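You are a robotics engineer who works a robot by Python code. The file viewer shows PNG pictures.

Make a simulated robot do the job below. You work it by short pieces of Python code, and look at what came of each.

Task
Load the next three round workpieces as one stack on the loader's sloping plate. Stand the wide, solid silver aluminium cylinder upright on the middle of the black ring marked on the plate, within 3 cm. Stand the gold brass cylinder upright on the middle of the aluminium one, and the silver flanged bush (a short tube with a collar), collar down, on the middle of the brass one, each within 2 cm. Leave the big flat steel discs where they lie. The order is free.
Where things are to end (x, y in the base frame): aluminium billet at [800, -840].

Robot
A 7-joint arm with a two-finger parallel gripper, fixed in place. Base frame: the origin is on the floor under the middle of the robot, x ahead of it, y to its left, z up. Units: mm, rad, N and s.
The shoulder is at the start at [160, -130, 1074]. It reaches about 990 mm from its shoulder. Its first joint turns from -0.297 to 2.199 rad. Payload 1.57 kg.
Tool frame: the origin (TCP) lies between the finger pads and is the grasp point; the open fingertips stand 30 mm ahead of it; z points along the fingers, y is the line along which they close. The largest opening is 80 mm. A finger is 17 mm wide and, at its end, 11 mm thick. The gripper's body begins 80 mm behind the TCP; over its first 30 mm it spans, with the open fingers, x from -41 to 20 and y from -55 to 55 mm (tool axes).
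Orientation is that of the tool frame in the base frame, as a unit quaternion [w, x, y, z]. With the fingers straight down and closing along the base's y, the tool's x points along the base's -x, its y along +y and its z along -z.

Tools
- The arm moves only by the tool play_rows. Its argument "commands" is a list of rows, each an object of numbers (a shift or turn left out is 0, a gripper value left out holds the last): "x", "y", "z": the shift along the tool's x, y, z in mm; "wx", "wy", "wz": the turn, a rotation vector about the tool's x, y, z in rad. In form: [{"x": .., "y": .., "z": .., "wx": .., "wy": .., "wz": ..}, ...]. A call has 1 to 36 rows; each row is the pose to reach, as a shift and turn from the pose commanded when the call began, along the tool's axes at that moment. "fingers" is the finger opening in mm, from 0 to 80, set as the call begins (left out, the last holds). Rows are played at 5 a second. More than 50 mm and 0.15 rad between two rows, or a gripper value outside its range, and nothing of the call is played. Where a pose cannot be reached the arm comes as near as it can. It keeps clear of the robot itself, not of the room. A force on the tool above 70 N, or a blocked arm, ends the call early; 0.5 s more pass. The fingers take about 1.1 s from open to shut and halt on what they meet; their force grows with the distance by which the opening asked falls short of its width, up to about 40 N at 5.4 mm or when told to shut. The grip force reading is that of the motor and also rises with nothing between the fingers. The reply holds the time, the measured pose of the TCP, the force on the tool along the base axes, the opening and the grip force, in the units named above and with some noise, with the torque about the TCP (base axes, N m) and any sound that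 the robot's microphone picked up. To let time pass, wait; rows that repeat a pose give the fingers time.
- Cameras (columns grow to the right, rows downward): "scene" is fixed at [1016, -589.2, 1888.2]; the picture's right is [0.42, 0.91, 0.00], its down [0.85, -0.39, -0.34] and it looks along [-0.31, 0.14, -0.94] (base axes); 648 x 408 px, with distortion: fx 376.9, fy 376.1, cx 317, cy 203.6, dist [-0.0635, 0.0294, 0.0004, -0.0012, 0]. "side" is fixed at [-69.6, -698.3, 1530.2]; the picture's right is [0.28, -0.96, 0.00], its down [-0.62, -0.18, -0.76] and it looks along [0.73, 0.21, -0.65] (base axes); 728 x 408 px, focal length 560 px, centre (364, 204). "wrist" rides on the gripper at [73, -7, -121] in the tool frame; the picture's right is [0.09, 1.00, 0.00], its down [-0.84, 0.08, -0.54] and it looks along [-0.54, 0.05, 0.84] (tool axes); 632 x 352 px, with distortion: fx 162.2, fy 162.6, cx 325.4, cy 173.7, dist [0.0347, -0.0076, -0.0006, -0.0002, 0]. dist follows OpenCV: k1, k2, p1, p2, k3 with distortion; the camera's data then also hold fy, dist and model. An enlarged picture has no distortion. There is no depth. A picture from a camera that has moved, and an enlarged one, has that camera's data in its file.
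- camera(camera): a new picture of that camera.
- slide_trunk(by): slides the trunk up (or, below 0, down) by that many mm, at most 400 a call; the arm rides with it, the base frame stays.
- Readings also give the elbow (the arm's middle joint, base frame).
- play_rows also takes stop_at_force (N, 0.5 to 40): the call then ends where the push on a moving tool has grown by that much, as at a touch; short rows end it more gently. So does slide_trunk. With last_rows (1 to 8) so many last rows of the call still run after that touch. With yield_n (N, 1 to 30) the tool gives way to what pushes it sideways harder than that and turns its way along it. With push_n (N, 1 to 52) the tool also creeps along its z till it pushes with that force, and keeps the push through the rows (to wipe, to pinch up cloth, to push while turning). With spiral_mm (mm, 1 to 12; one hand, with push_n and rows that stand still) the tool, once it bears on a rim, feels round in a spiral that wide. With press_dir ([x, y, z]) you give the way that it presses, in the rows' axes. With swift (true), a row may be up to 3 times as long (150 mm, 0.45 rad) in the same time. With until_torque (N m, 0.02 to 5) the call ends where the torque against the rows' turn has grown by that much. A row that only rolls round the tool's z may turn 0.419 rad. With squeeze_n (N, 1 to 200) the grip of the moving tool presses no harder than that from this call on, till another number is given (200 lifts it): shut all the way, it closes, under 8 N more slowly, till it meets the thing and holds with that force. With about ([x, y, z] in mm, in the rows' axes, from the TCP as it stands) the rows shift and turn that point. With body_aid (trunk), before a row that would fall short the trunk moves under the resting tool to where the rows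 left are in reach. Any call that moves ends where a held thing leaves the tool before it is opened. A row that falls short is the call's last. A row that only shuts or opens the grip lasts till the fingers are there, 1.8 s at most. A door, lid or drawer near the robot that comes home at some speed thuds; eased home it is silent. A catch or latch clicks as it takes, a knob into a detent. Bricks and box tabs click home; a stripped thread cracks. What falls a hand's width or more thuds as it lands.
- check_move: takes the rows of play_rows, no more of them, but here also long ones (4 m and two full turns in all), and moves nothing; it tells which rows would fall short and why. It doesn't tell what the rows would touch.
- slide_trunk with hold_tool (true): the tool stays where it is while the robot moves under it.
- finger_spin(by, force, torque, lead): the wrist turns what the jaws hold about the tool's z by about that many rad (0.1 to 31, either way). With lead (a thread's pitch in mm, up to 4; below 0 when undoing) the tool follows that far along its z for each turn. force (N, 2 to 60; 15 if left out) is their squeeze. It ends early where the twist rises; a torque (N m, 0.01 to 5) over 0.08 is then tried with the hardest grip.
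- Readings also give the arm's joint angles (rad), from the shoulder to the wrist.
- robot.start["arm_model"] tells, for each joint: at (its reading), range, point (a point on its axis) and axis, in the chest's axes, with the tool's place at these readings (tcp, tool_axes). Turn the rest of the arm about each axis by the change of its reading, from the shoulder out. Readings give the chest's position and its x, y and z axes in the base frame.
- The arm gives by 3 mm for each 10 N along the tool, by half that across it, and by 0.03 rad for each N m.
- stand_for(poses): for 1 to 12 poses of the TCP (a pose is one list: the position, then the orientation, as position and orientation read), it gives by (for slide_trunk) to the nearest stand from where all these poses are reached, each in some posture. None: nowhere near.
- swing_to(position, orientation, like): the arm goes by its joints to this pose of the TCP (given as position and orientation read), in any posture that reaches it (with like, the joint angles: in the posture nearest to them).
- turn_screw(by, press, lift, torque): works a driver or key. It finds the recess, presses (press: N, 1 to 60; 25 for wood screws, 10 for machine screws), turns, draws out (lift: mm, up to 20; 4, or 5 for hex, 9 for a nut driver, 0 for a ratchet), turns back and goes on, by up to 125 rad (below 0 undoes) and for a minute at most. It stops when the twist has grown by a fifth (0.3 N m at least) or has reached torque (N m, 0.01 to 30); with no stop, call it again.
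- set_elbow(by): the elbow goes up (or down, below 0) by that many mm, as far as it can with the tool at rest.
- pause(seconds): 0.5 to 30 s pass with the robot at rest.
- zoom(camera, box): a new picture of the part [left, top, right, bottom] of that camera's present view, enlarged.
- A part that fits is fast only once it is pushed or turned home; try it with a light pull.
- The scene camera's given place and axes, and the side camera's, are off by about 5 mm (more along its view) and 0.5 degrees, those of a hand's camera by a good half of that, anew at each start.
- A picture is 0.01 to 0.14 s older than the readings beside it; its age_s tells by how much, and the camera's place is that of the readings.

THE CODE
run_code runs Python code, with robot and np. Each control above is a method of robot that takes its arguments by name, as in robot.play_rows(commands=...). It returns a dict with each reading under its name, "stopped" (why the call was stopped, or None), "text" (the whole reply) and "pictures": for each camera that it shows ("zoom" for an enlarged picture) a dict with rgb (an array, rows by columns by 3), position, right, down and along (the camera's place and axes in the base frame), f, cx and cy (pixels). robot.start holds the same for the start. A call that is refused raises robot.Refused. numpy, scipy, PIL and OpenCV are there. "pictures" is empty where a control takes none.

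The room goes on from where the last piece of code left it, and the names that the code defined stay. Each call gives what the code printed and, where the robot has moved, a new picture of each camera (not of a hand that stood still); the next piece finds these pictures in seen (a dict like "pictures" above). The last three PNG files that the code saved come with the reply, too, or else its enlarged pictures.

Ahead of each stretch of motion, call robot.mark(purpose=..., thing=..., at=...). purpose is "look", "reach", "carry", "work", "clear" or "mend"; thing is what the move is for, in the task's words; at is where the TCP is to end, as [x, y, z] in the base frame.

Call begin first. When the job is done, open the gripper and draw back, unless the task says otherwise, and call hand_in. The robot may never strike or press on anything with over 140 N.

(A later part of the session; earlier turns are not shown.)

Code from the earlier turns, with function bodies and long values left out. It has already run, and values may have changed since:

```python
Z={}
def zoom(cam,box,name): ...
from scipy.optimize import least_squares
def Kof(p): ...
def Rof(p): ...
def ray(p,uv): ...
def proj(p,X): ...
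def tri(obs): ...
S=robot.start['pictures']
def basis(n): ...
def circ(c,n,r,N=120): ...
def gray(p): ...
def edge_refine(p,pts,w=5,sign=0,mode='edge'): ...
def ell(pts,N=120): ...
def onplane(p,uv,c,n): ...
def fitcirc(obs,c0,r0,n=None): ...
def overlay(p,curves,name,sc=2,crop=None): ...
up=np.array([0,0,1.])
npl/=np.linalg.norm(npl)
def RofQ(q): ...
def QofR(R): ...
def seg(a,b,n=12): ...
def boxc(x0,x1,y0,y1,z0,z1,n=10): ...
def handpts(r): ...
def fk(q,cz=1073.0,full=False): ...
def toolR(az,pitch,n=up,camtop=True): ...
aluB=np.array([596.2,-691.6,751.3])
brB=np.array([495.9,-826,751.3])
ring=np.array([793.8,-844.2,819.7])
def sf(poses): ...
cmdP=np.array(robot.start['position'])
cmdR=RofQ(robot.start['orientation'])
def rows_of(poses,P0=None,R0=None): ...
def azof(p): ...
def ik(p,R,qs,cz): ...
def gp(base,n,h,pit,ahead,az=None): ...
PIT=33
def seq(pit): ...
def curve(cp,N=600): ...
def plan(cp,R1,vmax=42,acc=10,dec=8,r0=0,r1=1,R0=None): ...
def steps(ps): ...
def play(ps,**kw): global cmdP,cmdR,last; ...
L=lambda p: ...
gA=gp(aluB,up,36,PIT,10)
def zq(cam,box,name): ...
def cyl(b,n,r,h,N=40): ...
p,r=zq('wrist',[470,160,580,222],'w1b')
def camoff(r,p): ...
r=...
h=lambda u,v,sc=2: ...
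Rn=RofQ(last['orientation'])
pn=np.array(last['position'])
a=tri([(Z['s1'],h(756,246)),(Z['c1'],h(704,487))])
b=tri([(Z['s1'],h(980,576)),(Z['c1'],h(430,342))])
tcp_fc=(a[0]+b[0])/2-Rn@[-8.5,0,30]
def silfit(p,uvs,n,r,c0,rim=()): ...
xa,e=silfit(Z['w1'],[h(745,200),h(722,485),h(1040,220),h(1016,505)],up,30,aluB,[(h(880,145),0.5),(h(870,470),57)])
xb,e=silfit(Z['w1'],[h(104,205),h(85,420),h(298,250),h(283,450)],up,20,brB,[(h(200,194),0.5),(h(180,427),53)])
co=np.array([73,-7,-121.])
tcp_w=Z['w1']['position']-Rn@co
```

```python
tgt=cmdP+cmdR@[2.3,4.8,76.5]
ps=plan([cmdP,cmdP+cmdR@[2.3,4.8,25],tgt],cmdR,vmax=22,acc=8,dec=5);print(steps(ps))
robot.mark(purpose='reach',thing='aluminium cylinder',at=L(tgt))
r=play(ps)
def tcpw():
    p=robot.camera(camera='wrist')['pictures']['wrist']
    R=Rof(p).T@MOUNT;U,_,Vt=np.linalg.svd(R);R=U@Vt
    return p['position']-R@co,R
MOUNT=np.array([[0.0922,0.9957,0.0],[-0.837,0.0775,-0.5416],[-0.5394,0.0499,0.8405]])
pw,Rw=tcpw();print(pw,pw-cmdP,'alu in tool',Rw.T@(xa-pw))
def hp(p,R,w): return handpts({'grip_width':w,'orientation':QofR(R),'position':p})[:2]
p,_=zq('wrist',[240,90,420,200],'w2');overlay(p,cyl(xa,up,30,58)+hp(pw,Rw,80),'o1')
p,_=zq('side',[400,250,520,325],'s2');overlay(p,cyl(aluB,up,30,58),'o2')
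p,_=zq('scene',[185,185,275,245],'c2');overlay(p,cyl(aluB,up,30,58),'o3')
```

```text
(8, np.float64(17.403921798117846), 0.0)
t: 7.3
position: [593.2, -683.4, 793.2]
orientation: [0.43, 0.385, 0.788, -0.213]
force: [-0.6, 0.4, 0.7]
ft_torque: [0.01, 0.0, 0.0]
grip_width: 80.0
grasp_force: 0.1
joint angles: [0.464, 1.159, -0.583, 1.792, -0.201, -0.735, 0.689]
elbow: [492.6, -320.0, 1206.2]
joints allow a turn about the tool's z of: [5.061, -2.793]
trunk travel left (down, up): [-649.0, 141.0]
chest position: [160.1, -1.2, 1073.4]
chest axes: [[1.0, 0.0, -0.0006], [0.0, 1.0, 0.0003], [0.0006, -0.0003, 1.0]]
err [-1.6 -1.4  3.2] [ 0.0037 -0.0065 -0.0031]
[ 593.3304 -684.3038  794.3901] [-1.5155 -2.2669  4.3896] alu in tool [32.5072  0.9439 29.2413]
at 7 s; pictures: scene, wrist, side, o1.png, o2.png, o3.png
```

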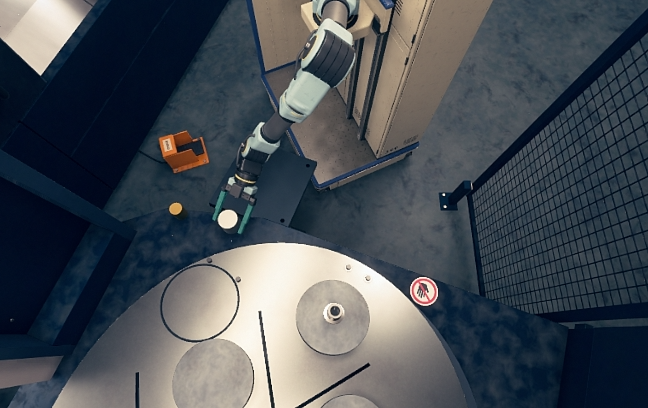

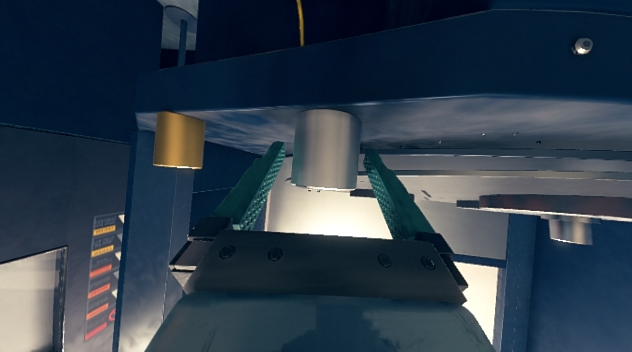

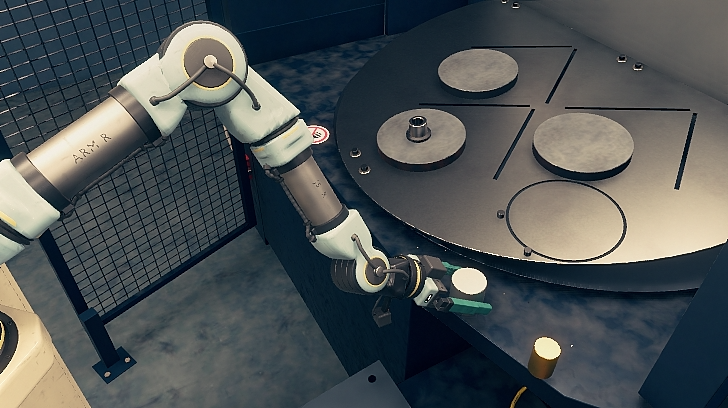

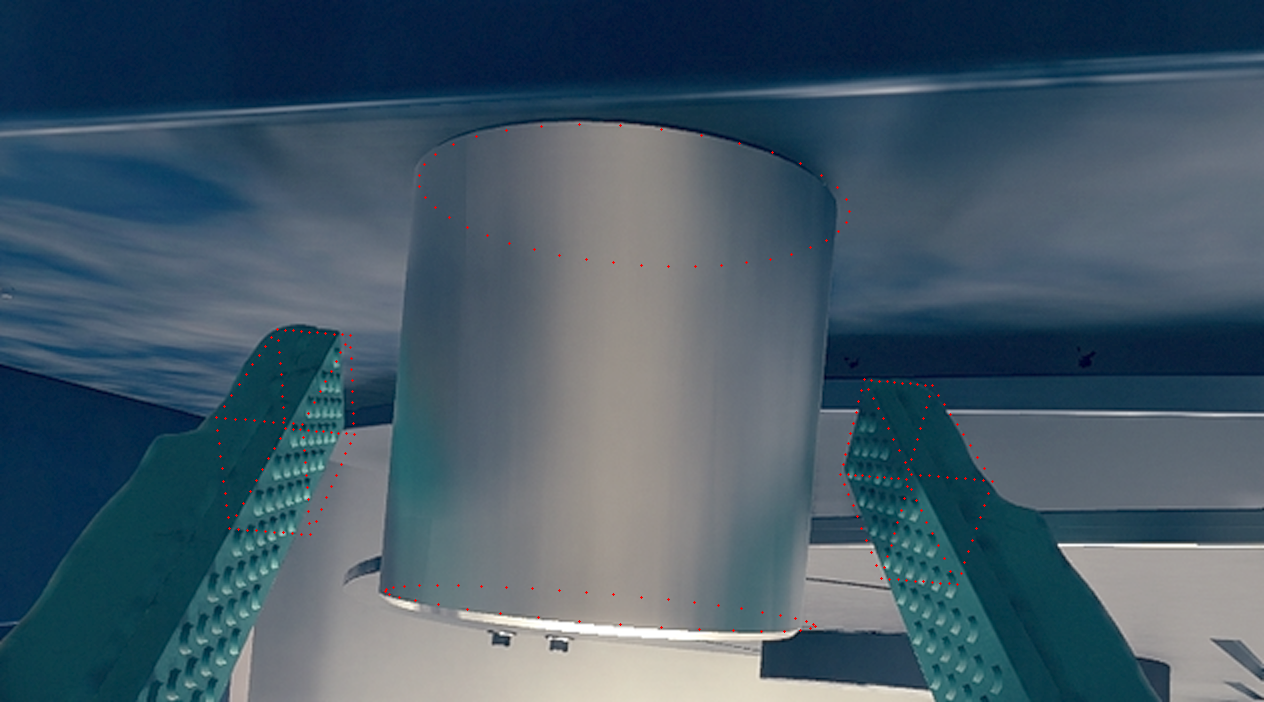

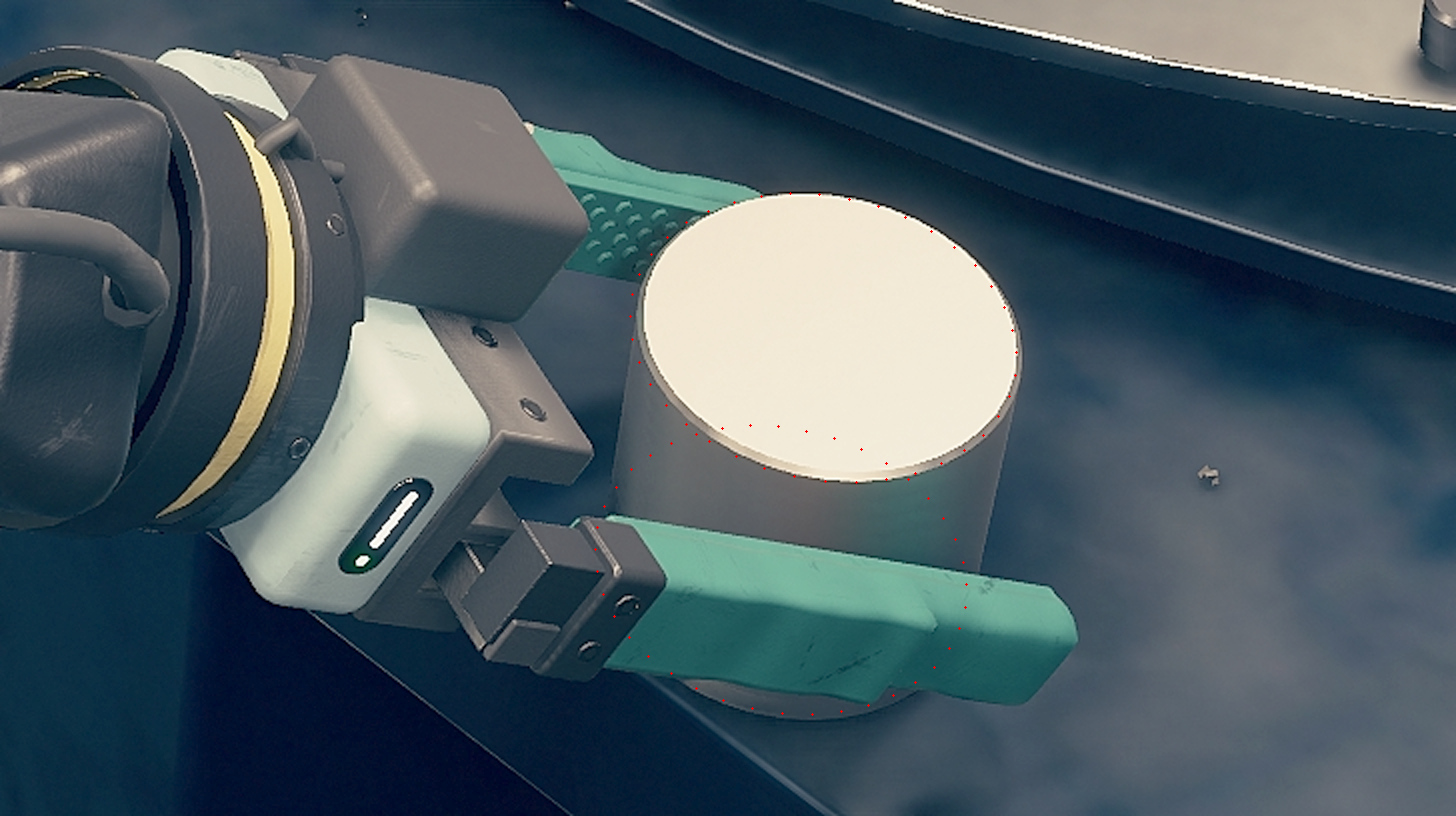

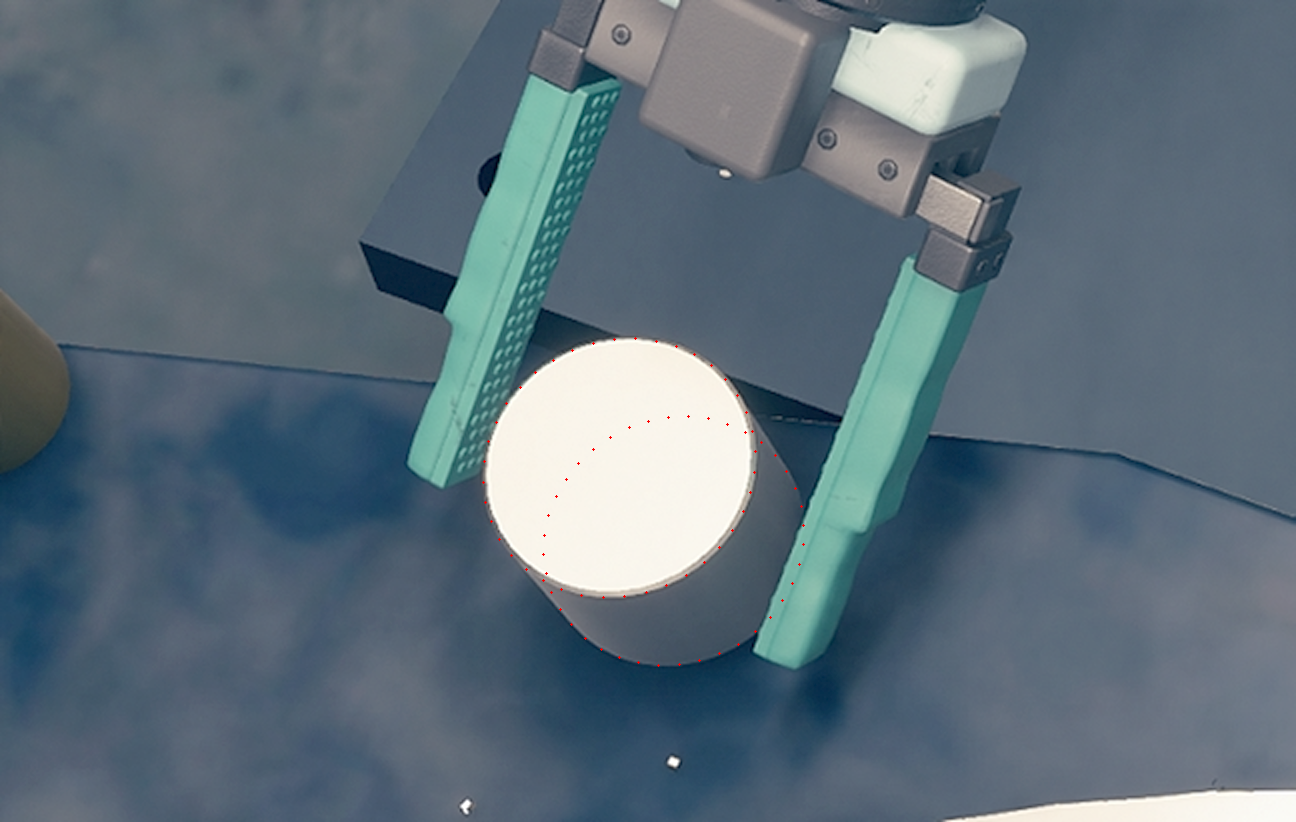

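```python
r=play([(cmdP,cmdR)],fingers=0)
pw,Rw=tcpw();print(pw,pw-cmdP)
p,_=zq('wrist',[240,90,420,200],'w3');overlay(p,cyl(xa,up,30,58),'o1')
p,_=zq('wrist',[125,95,235,180],'w3b');overlay(p,cyl(xb,up,20,54),'o2')
```

```text
t: 8.4
position: [592.9, -683.2, 793.2]
orientation: [0.429, 0.385, 0.789, -0.213]
force: [-0.9, 0.0, 0.2]
mean force: [-0.35, 0.47, 0.08]
ft_torque: [0.0, -0.02, 0.0]
grip_width: 58.9
grasp_force: 40.1
joint angles: [0.464, 1.159, -0.583, 1.792, -0.202, -0.735, 0.689]
elbow: [492.6, -320.0, 1206.2]
joints allow a turn about the tool's z of: [5.061, -2.793]
trunk travel left (down, up): [-649.0, 141.0]
chest position: [160.1, -1.2, 1073.4]
chest axes: [[1.0, 0.0, -0.0005], [0.0, 1.0, 0.0003], [0.0005, -0.0003, 1.0]]
err [-1.9 -1.2  3.2] [ 0.004  -0.004  -0.0043]
[ 593.1193 -684.0094  794.3891] [-1.7265 -1.9725  4.3886]
at 8 s; pictures: scene, wrist, side, o1.png, o2.png
```

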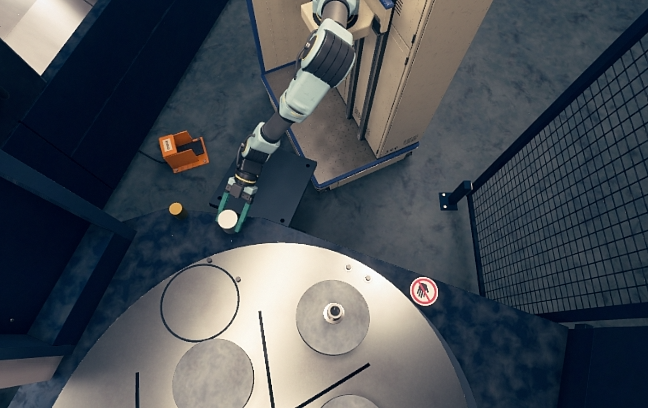

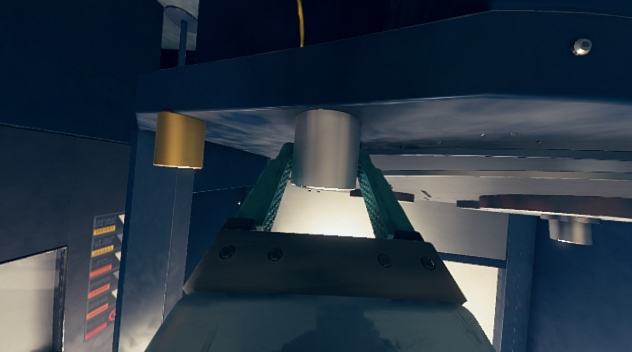

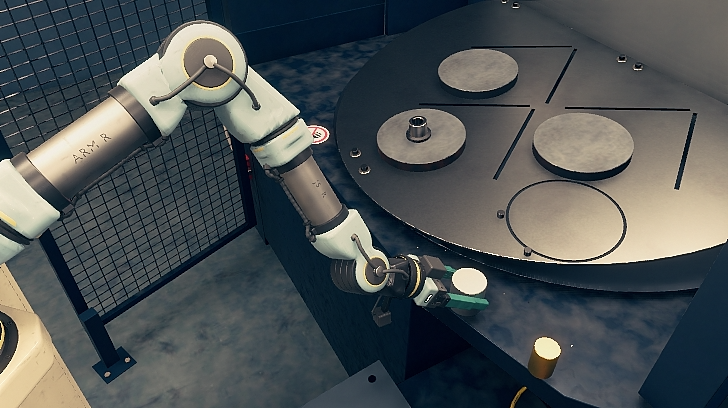

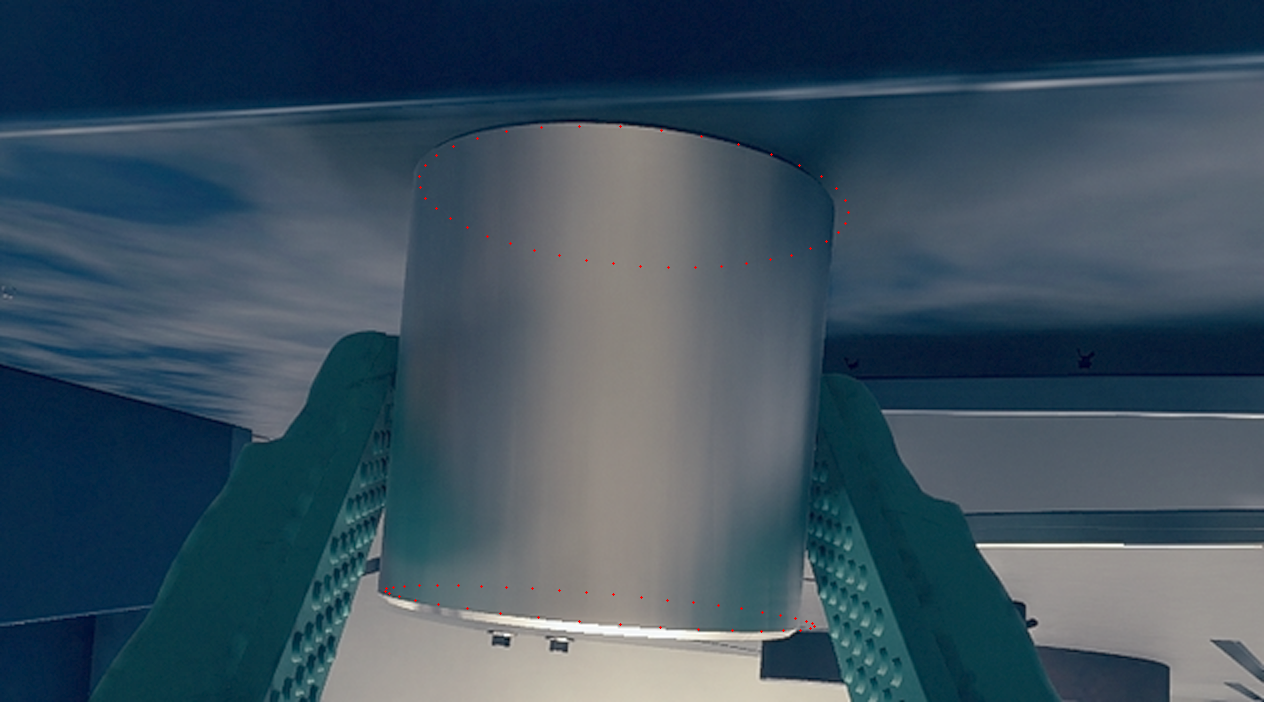

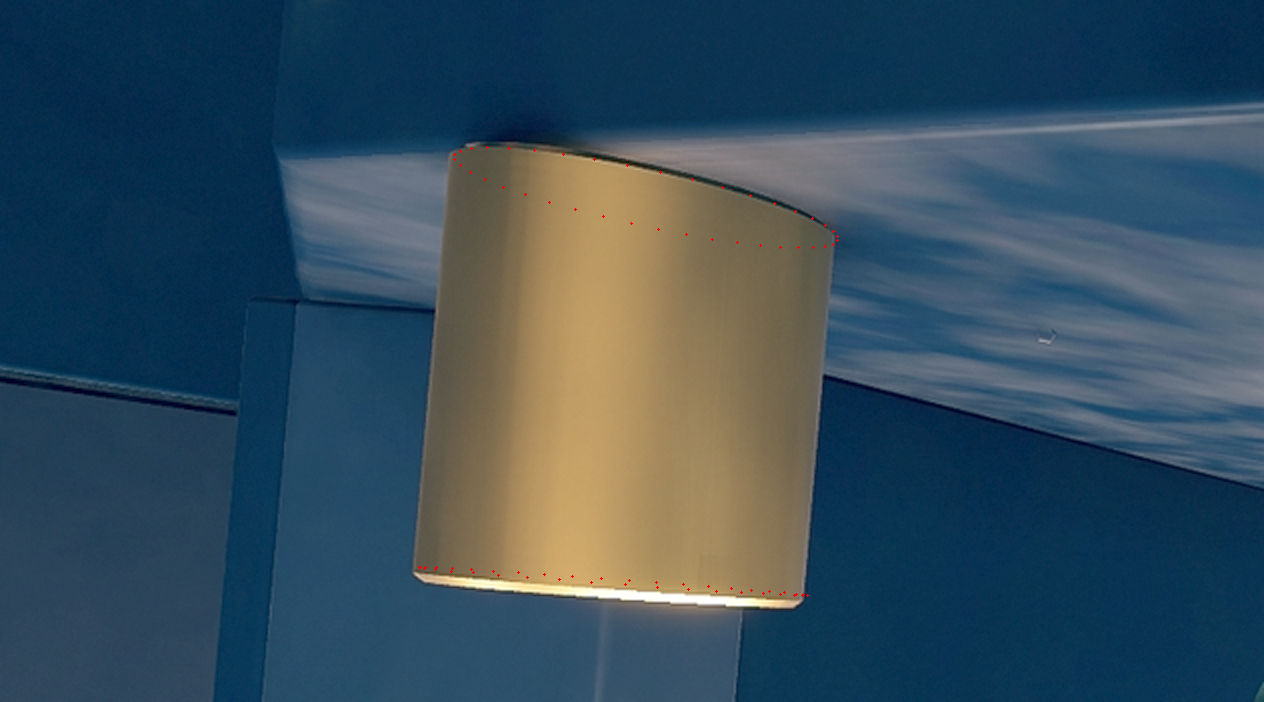

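```python
obA=cmdR.T@(aluB-cmdP);offA=cmdP-gA[0];print(obA,offA)
RA=toolR(azof(ring),PIT,npl,False)
placeA=ring-RA@obA;hov=placeA+12*npl
ps=plan([cmdP,cmdP+70*up,cmdP+125*up+0.15*(hov-cmdP)*[1,1,0],hov+45*npl-0.08*(hov-cmdP)*[1,1,0],hov],RA,vmax=32,acc=6,dec=4,r0=0.15,r1=0.9)
print(steps(ps))
plz=lambda p:0.0897*p[0]-0.1012*p[1]+662.92
for p,R in ps:
    b=p+R@obA;print(b.round(0),round(b[2]-plz(b)),end='; ')
c=robot.check_move(commands=rows_of(ps+[(placeA-5*npl,RA)]))['text'];print(c)
```

```text
[27.8921 -4.8    28.107 ] [ 3.793   2.9417 -2.7459]
(17, np.float64(31.734172939053586), 0.02372282746519942)
[ 596. -692.  755.] -32; [ 596. -692.  764.] -23; [ 597. -692.  779.] -8; [ 600. -694.  799.] 12; [ 607. -700.  825.] 36; [ 625. -714.  847.] 56; [ 649. -732.  860.] 65; [ 674. -751.  867.] 68; [ 700. -771.  870.] 67; [ 724. -789.  870.] 62; [ 745. -805.  867.] 56; [ 762. -818.  861.] 47; [ 775. -829.  854.] 38; [ 784. -836.  846.] 28; [ 789. -840.  838.] 20; [ 792. -842.  833.] 14; [ 793. -843.  832.] 12; every row is in reach
at 8 s; pictures: scene, wrist, side
```

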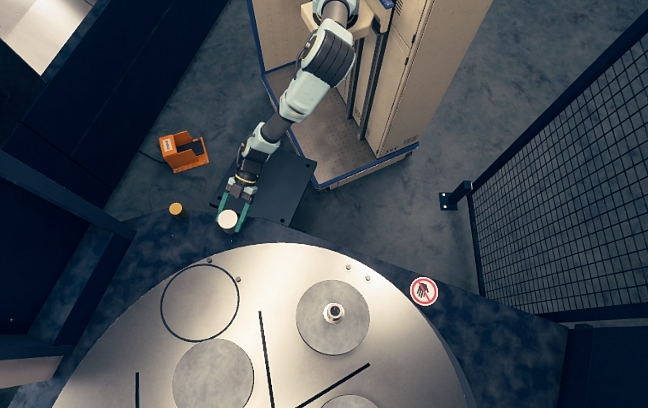

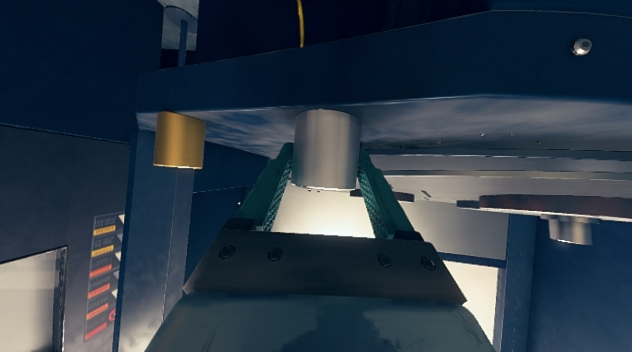

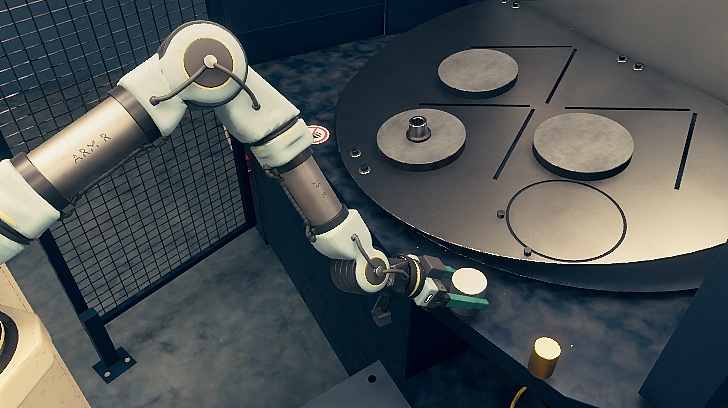

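```python
robot.mark(purpose='carry',thing='aluminium cylinder',at=L(placeA))
r=play(ps)
pw,Rw=tcpw();print(pw,pw-cmdP)
est=ring+12*npl
p,_=zq('wrist',[220,70,440,200],'w4');overlay(p,[circ(ring,npl,106,90)],'o1')
p,_=zq('side',[485,160,645,270],'s4');overlay(p,cyl(est,npl,30,58),'o2')
p,_=zq('scene',[140,250,260,345],'c4');overlay(p,cyl(est,npl,30,58),'o3')
```

```text
t: 12.7
position: [786.2, -831.5, 881.3]
orientation: [0.491, 0.343, 0.77, -0.22]
force: [0.1, -0.9, 3.2]
ft_torque: [0.05, 0.04, 0.01]
grip_width: 0.0
grasp_force: 28.3
joint angles: [0.784, 1.381, -0.178, 0.688, -0.686, -0.08, 0.85]
elbow: [438.7, -419.9, 1113.4]
joints allow a turn about the tool's z of: [5.76, -5.76]
trunk travel left (down, up): [-648.0, 142.0]
chest position: [161.1, -0.8, 1073.2]
chest axes: [[1.0, 0.0, -0.0005], [0.0, 1.0, 0.0005], [0.0005, -0.0005, 1.0]]
stopped in row 17: the held thing left the tool; the commanded pose is now the measured one
STOPPED stopped in row 17: the held thing left the tool; the commanded pose is now the measured one
err [-1.2 -1.8 12.5] [-0.0041 -0.0069 -0.004 ]
[ 786.5674 -829.9193  881.4525] [0.3674 1.5807 0.1525]
at 13 s; pictures: scene, wrist, side, o1.png, o2.png, o3.png
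```

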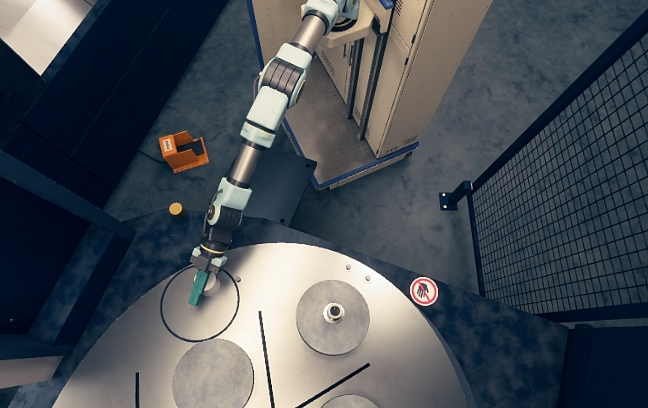

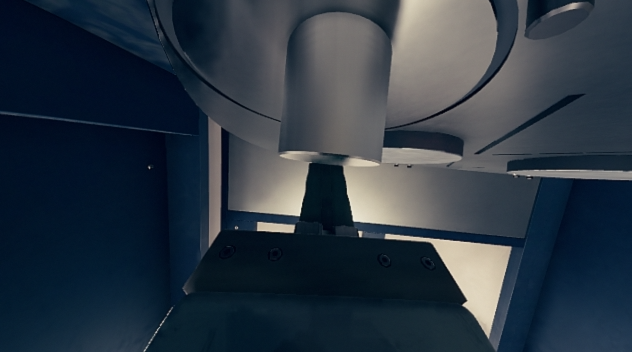

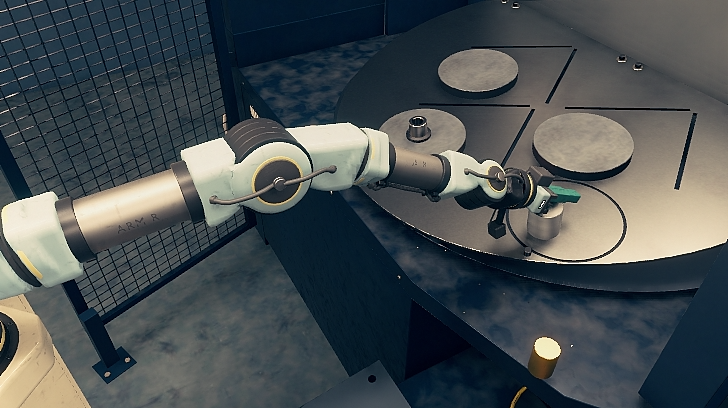

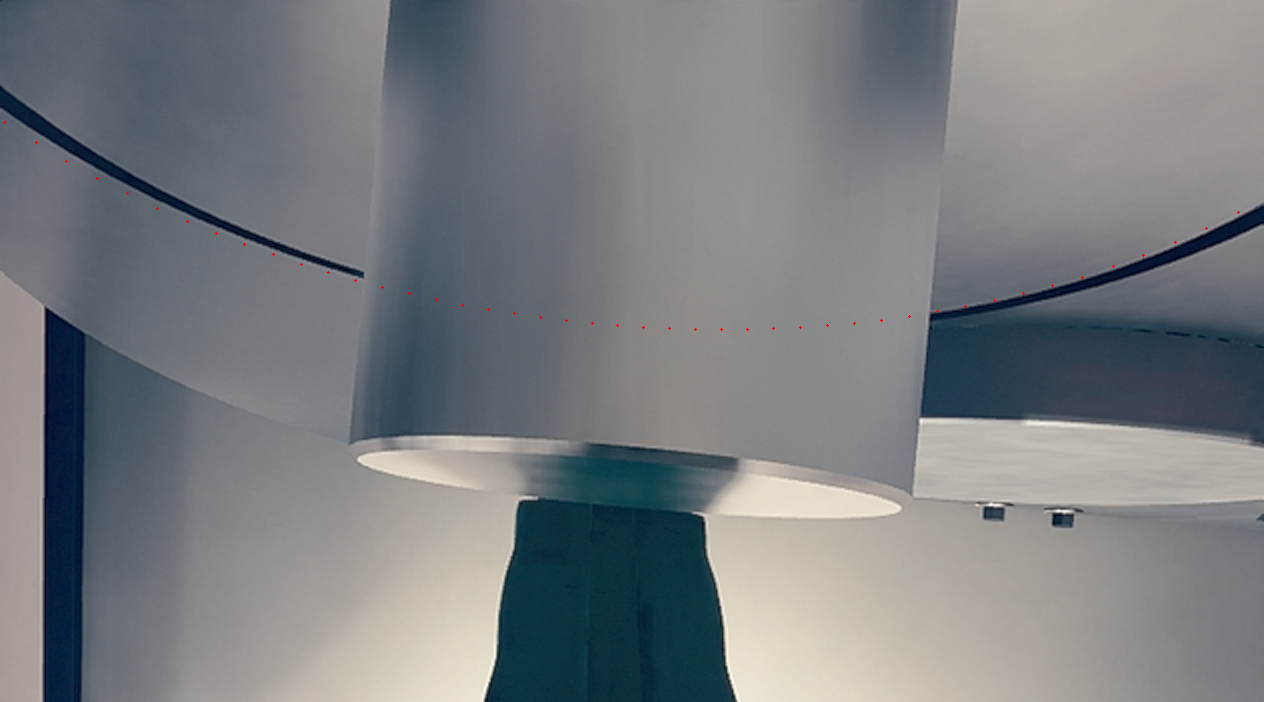

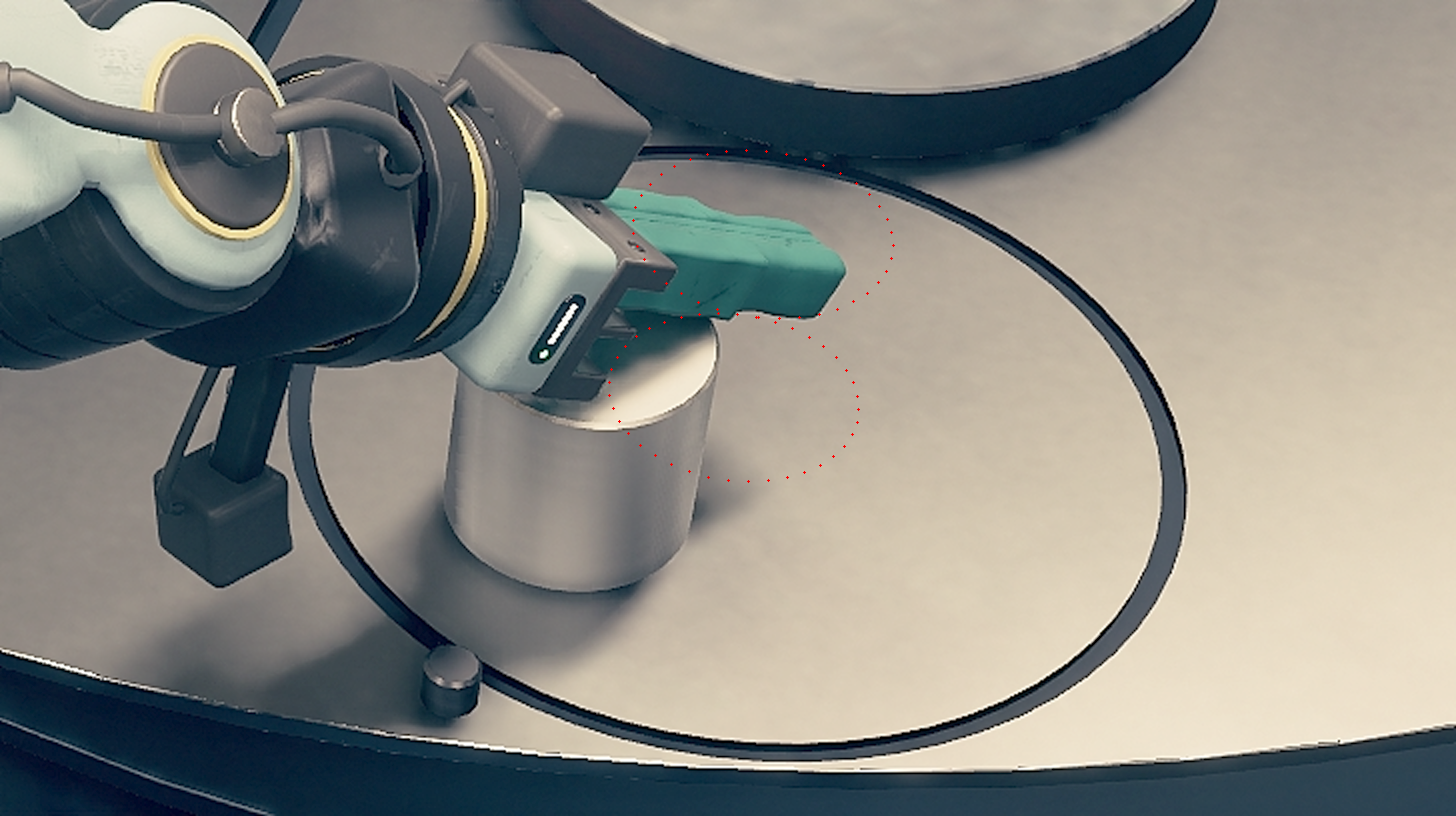

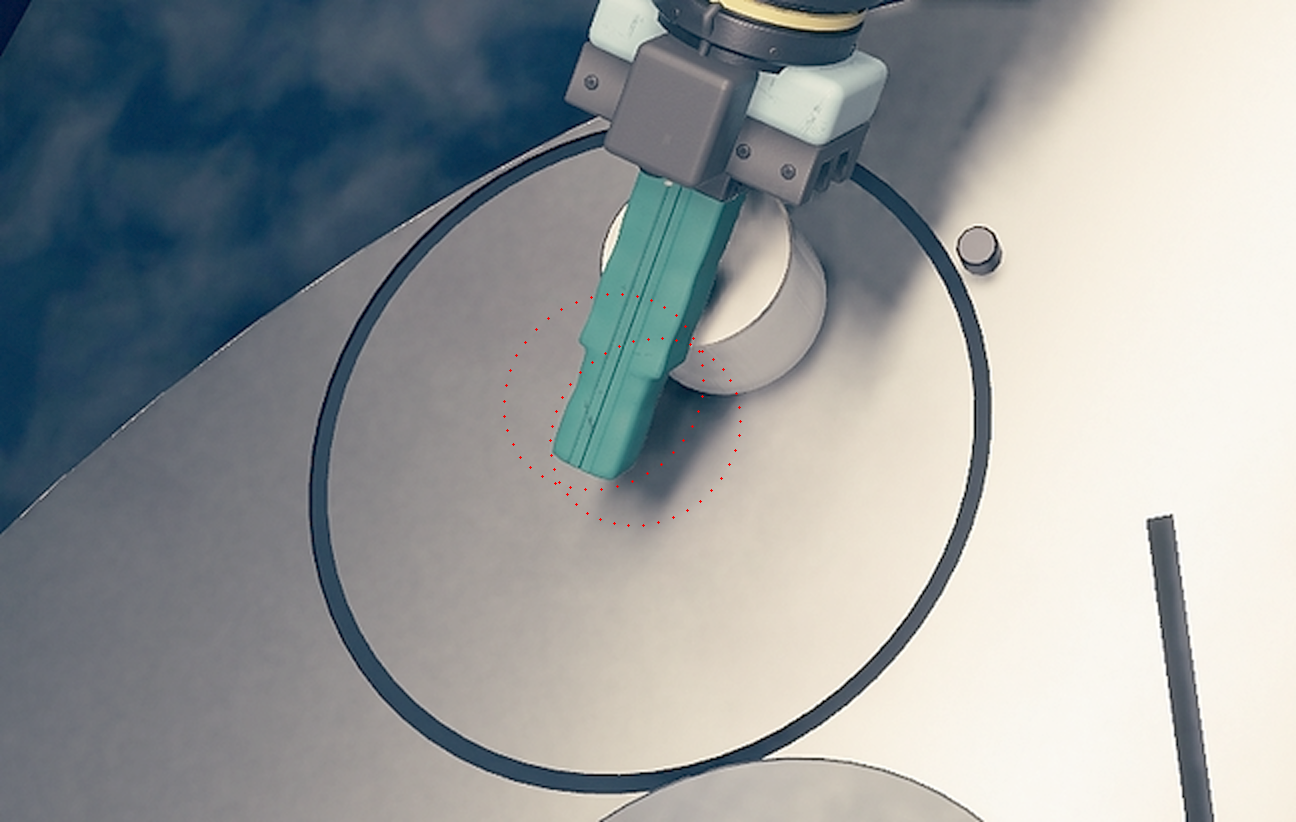

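```python
def rimfit(obs,n,r,c0,fixn=True):
    def f(x):
        nn=n if fixn else np.array([x[3],x[4],1])/np.linalg.norm([x[3],x[4],1])
        o=[]
        for p,uv,hh in obs:
            if hh is None:
                d=ray(p,uv)[0];m=np.cross(d,nn);m/=np.linalg.norm(m);o.append(abs((x[:3]-p['position'])@m)-r)
            else:
                C=circ(x[:3]+hh*nn,nn,r,1440);d=ray(p,uv)[0];o.append(np.linalg.norm(np.cross(C-p['position'],d),axis=1).min())
        return o
    rr=least_squares(f,c0 if fixn else np.r_[c0,n[0]/n[2],n[1]/n[2]]);return rr.x,rr.fun.round(2)
s4,c4=Z['s4'],Z['c4']
obs=[(s4,h(590,591),.5),(s4,h(500,571),.5),(s4,h(660,570),.5),(s4,h(610,430),57.5),(s4,h(680,411),57.5),(s4,h(449,450),None),(s4,h(705,450),None),
     (c4,h(730,394),.5),(c4,h(826,300),.5),(c4,h(795,363),.5),(c4,h(794,250),57.5),(c4,h(760,316),57.5),(c4,h(601,255),57.5)]
a2,e=rimfit(obs,npl,30,ring+[-32,36,-6]);print(a2,e,a2[2]-plz(a2),a2-ring)
p,_=zq('wrist',[240,0,440,180],'w5')
xa2,e=silfit(Z['w4'],[h(388,10),h(351,430),h(957,10),h(914,490)],npl,30,a2,[(h(640,445),57.5)]);print(xa2,e,Rw.T@(xa2-pw))
overlay(p,cyl(xa2,npl,30,58.5),'o1')
t=tri([(s4,h(823,243)),(c4,h(582,468))]);print('tip',t,Rw.T@(t[0]-pw), 'alu in tool by fixed cams',Rw.T@(a2-(t[0]-Rw@[-8.5,0,30])))
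print(robot.camera(camera='wrist')['text'],{k:v for k,v in last.items() if k not in('text','pictures')})
```

```text
[ 761.5053 -807.3266  813.5189] [ 0.08  0.06  0.17  0.04  0.24 -0.09  0.12  0.52  0.47  0.23  0.27  0.98
  0.09] 0.590413535476614 [-32.2947  36.8734  -6.1811]
[ 763.6488 -804.7604  813.7923] [-0.1853  0.0926  0.2562 -0.1635  0.0682] [75.7062 -0.0513 -2.1701]
tip (array([ 804.3, -854.3,  875.6]), array([0.3, 0.3])) [-7.392  -3.0217 29.6537] alu in tool by fixed cams [74.6524 -0.3372 -1.2653]
taken {'stopped': 'stopped in row 17: the held thing left the tool; the commanded pose is now the measured one', 't': 12.7, 'position': [786.2, -831.5, 881.3], 'orientation': [0.491, 0.343, 0.77, -0.22], 'force': [0.1, -0.9, 3.2], 'ft_torque': [0.05, 0.04, 0.01], 'grip_width': 0.0, 'grasp_force': 28.3, 'joint angles': [0.784, 1.381, -0.178, 0.688, -0.686, -0.08, 0.85], 'elbow': [438.7, -419.9, 1113.4], "joints allow a turn about the tool's z of": [5.76, -5.76], 'trunk travel left (down, up)': [-648.0, 142.0], 'chest position': [161.1, -0.8, 1073.2], 'chest axes': [[1.0, 0.0, -0.0005], [0.0, 1.0, 0.0005], [0.0005, -0.0005, 1.0]], 'stopped in row 17': 'the held thing left the tool; the commanded pose is now the measured one'}
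at 13 s; pictures: o1.png
```

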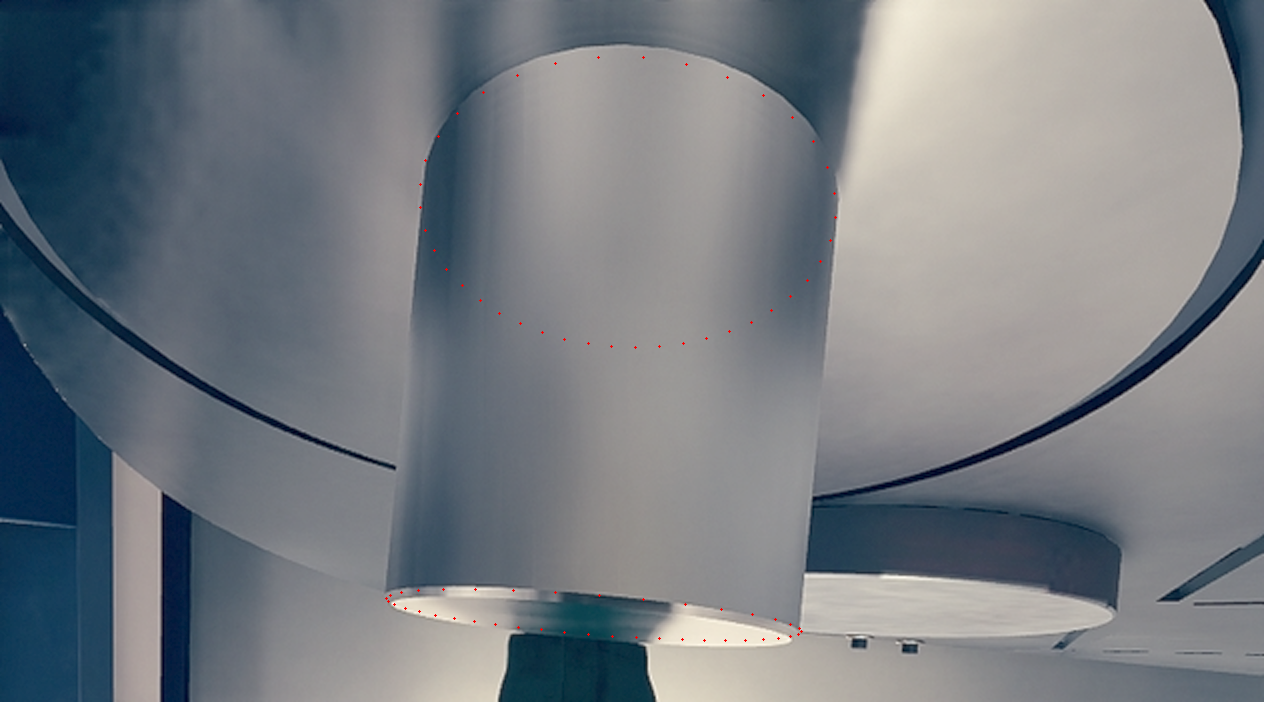

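```python
for uv in [(220,587),(291,548),(160,545)]:
    X=onplane(s4,h(*uv),pw+Rw@[0,-22,0],Rw[:,1])[0];print(Rw.T@(X-pw),(X-pw)@npl)
RA=toolR(azof(ring),PIT,npl,False)
th=np.radians(PIT)
want=lambda hh,ahead:np.array([hh*np.cos(th),0,ahead+hh*np.sin(th)])
baseC=cmdP+cmdR@[75.2,-0.2,-1.7]
g2=baseC-RA@want(31,4)
p1=cmdP+6*npl
ps=[(cmdP+k*npl,cmdR) for k in (2,4,5,5.5,6)]
ps+=plan([p1,p1+(g2-p1)*0.5+6*npl,g2],RA,vmax=14,acc=5,dec=4)
print(steps(ps),g2,robot.check_move(commands=rows_of(ps))['text'])
robot.mark(purpose='mend',thing='aluminium cylinder',at=L(g2))
r=play(ps,fingers=80)
pw,Rw=tcpw();print(pw,pw-cmdP,Rw.T@(xa2-pw),want(31,4))
p,_=zq('wrist',[240,90,420,215],'w6');overlay(p,cyl(xa2,npl,30,58.5),'o1')
p,_=zq('side',[470,170,610,270],'s6');overlay(p,cyl(a2,npl,30,58),'o2')
```

```text
[  92.9892  -22.     -134.1623] -5.5320603152256345
[  80.6976  -22.     -118.5758] -3.629902923606571
[  81.8614  -22.     -162.1545] 18.97307725033594
(13, np.float64(12.621066699535154), 0.0024048303657028167) [ 758.6173 -801.1964  846.237 ] every row is in reach
t: 15.6
position: [760.2, -799.9, 845.2]
orientation: [0.489, 0.344, 0.771, -0.22]
force: [0.5, 0.4, -1.1]
ft_torque: [0.01, 0.01, 0.0]
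grip_width: 80.2
grasp_force: 0.1
joint angles: [0.628, 1.346, -0.48, 0.984, -0.368, -0.316, 0.812]
elbow: [473.1, -382.2, 1131.9]
joints allow a turn about the tool's z of: [5.411, -3.665]
trunk travel left (down, up): [-648.0, 142.0]
chest position: [161.3, -0.8, 1073.4]
chest axes: [[1.0, 0.0, -0.0006], [0.0, 1.0, 0.0005], [0.0006, -0.0005, 1.0]]
err [ 1.6  1.3 -1. ] [-0.0022 -0.0024 -0.004 ]
[ 760.1338 -799.685   845.7235] [ 1.5166  1.5115 -0.5135] [26.2971 -0.7332 19.1219] [25.9988  0.     20.8838]
at 16 s; pictures: scene, wrist, side, o1.png, o2.png
```

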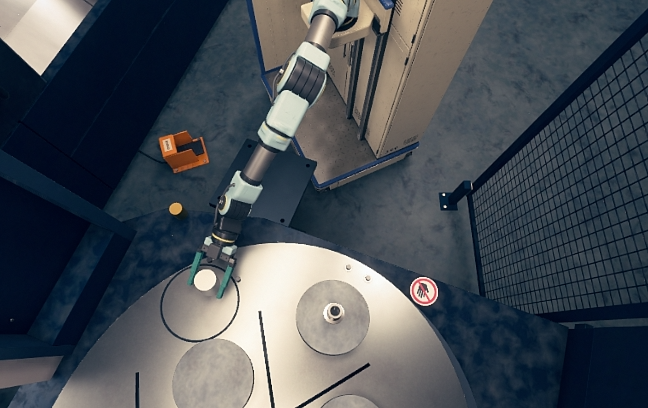

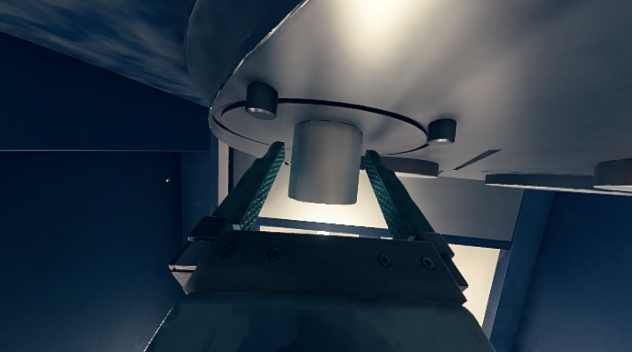

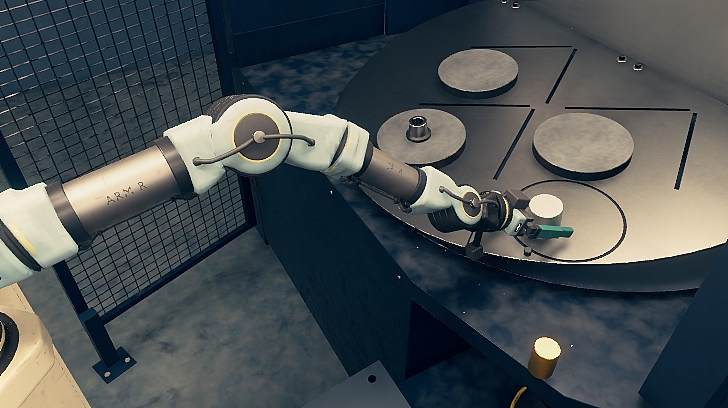

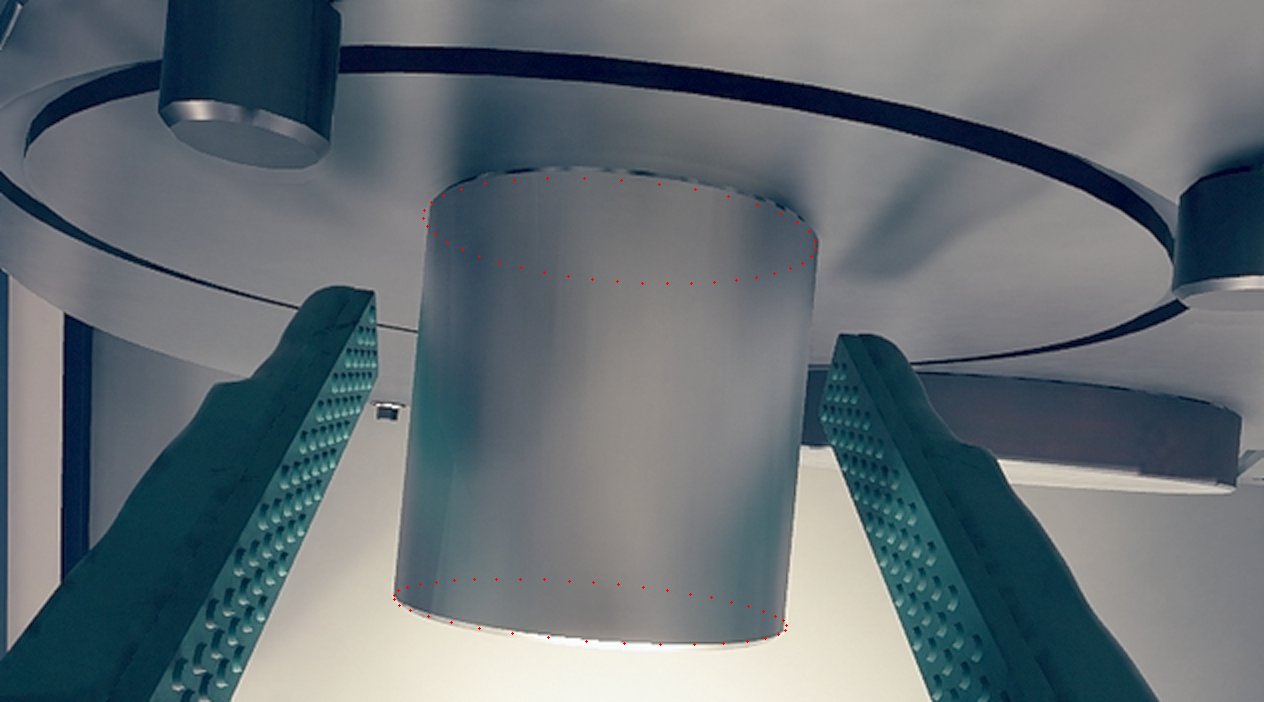

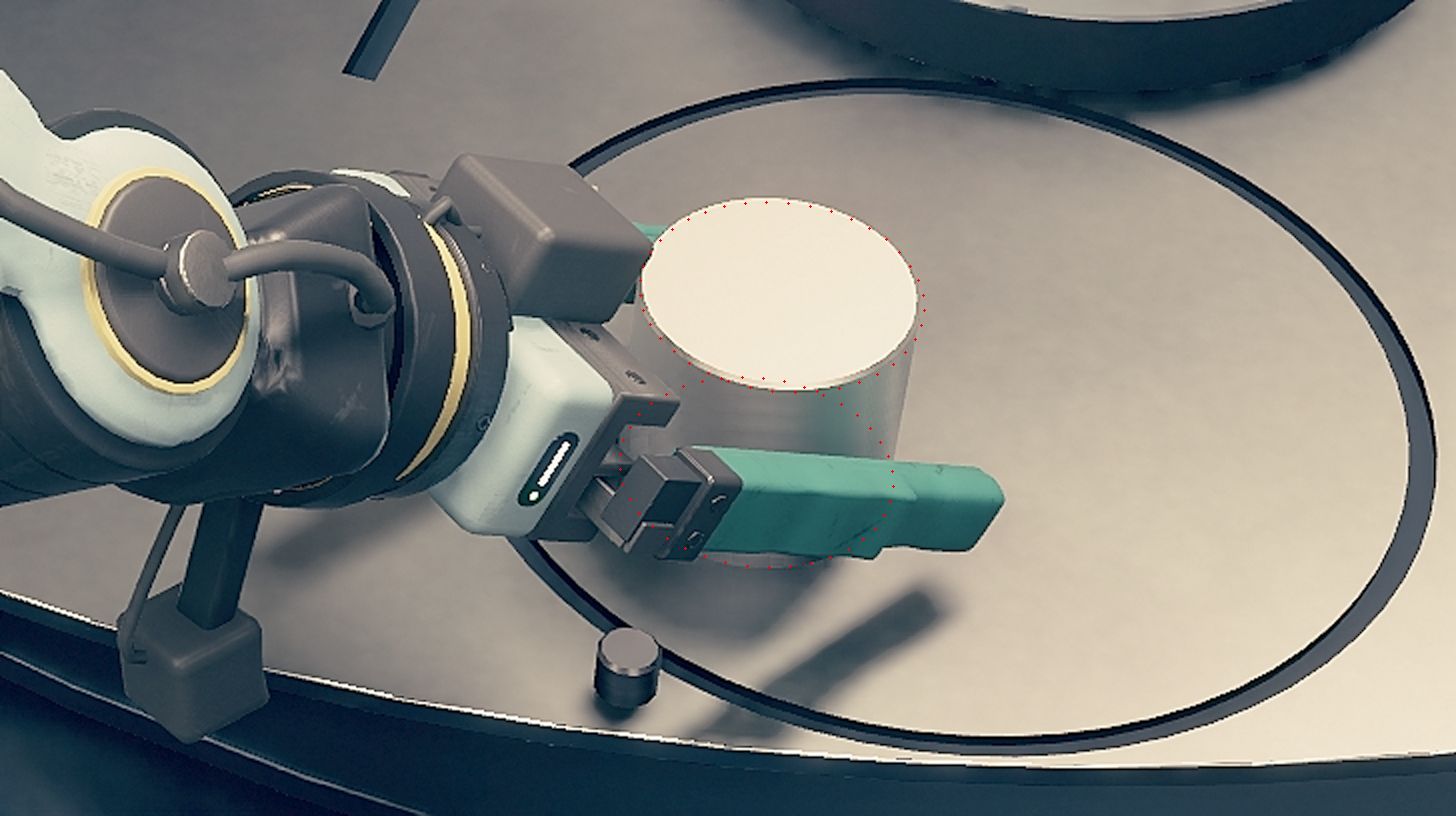

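```python
r=play([(cmdP,cmdR)],fingers=0,squeeze_n=200)
pa,_=zq('wrist',[240,90,420,215],'w7')
d=ring-a2;d-=npl*(d@npl)
placeA=cmdP+d;gripA=cmdP.copy()
ps=plan([cmdP,cmdP+12*npl,placeA+14*npl-0.15*d,placeA+8*npl],cmdR,vmax=13,acc=4,dec=3);print(steps(ps))
if r['grip_width']>55:
    robot.mark(purpose='mend',thing='aluminium cylinder',at=L(placeA))
    r=play(ps)
    pb,_=zq('wrist',[240,90,420,215],'w8')
    pw,Rw=tcpw();print(pw,pw-cmdP)
    overlay(pa,[],'o1');overlay(pb,[],'o2')
```

```text
t: 16.9
position: [760.4, -799.5, 845.1]
orientation: [0.488, 0.346, 0.77, -0.221]
force: [1.1, -0.6, 0.2]
mean force: [0.29, -0.3, 0.33]
ft_torque: [-0.03, -0.06, 0.01]
grip_width: 59.5
grasp_force: 39.8
joint angles: [0.625, 1.346, -0.485, 0.984, -0.356, -0.311, 0.81]
elbow: [475.3, -380.3, 1123.8]
joints allow a turn about the tool's z of: [5.411, -3.665]
trunk travel left (down, up): [-648.0, 142.0]
chest position: [161.3, -0.8, 1073.4]
chest axes: [[1.0, 0.0, -0.0006], [0.0, 1.0, 0.0005], [0.0006, -0.0005, 1.0]]
err [ 1.8  1.7 -1.1] [ 0.0025 -0.0017 -0.0016]
(8, np.float64(12.496908158001393), 0.0)
t: 18.7
position: [790.6, -835.6, 860.1]
orientation: [0.487, 0.347, 0.77, -0.221]
force: [-0.5, -0.3, -3.9]
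ft_torque: [0.02, 0.02, 0.0]
grip_width: 59.5
grasp_force: 39.7
joint angles: [0.812, 1.454, -0.101, 0.579, -0.707, -0.028, 0.806]
elbow: [438.0, -425.9, 1083.2]
joints allow a turn about the tool's z of: [5.76, -5.76]
trunk travel left (down, up): [-648.0, 142.0]
chest position: [161.4, -1.1, 1073.3]
chest axes: [[1.0, 0.0001, -0.0007], [-0.0001, 1.0, 0.0008], [0.0007, -0.0008, 1.0]]
err [ 0.4  1.6 -0.7] [ 0.0041  0.0003 -0.0005]
[ 790.1232 -834.6755  859.4946] [-0.0383  2.5475 -1.2906]
at 19 s; pictures: scene, wrist, side, o1.png, o2.png
```

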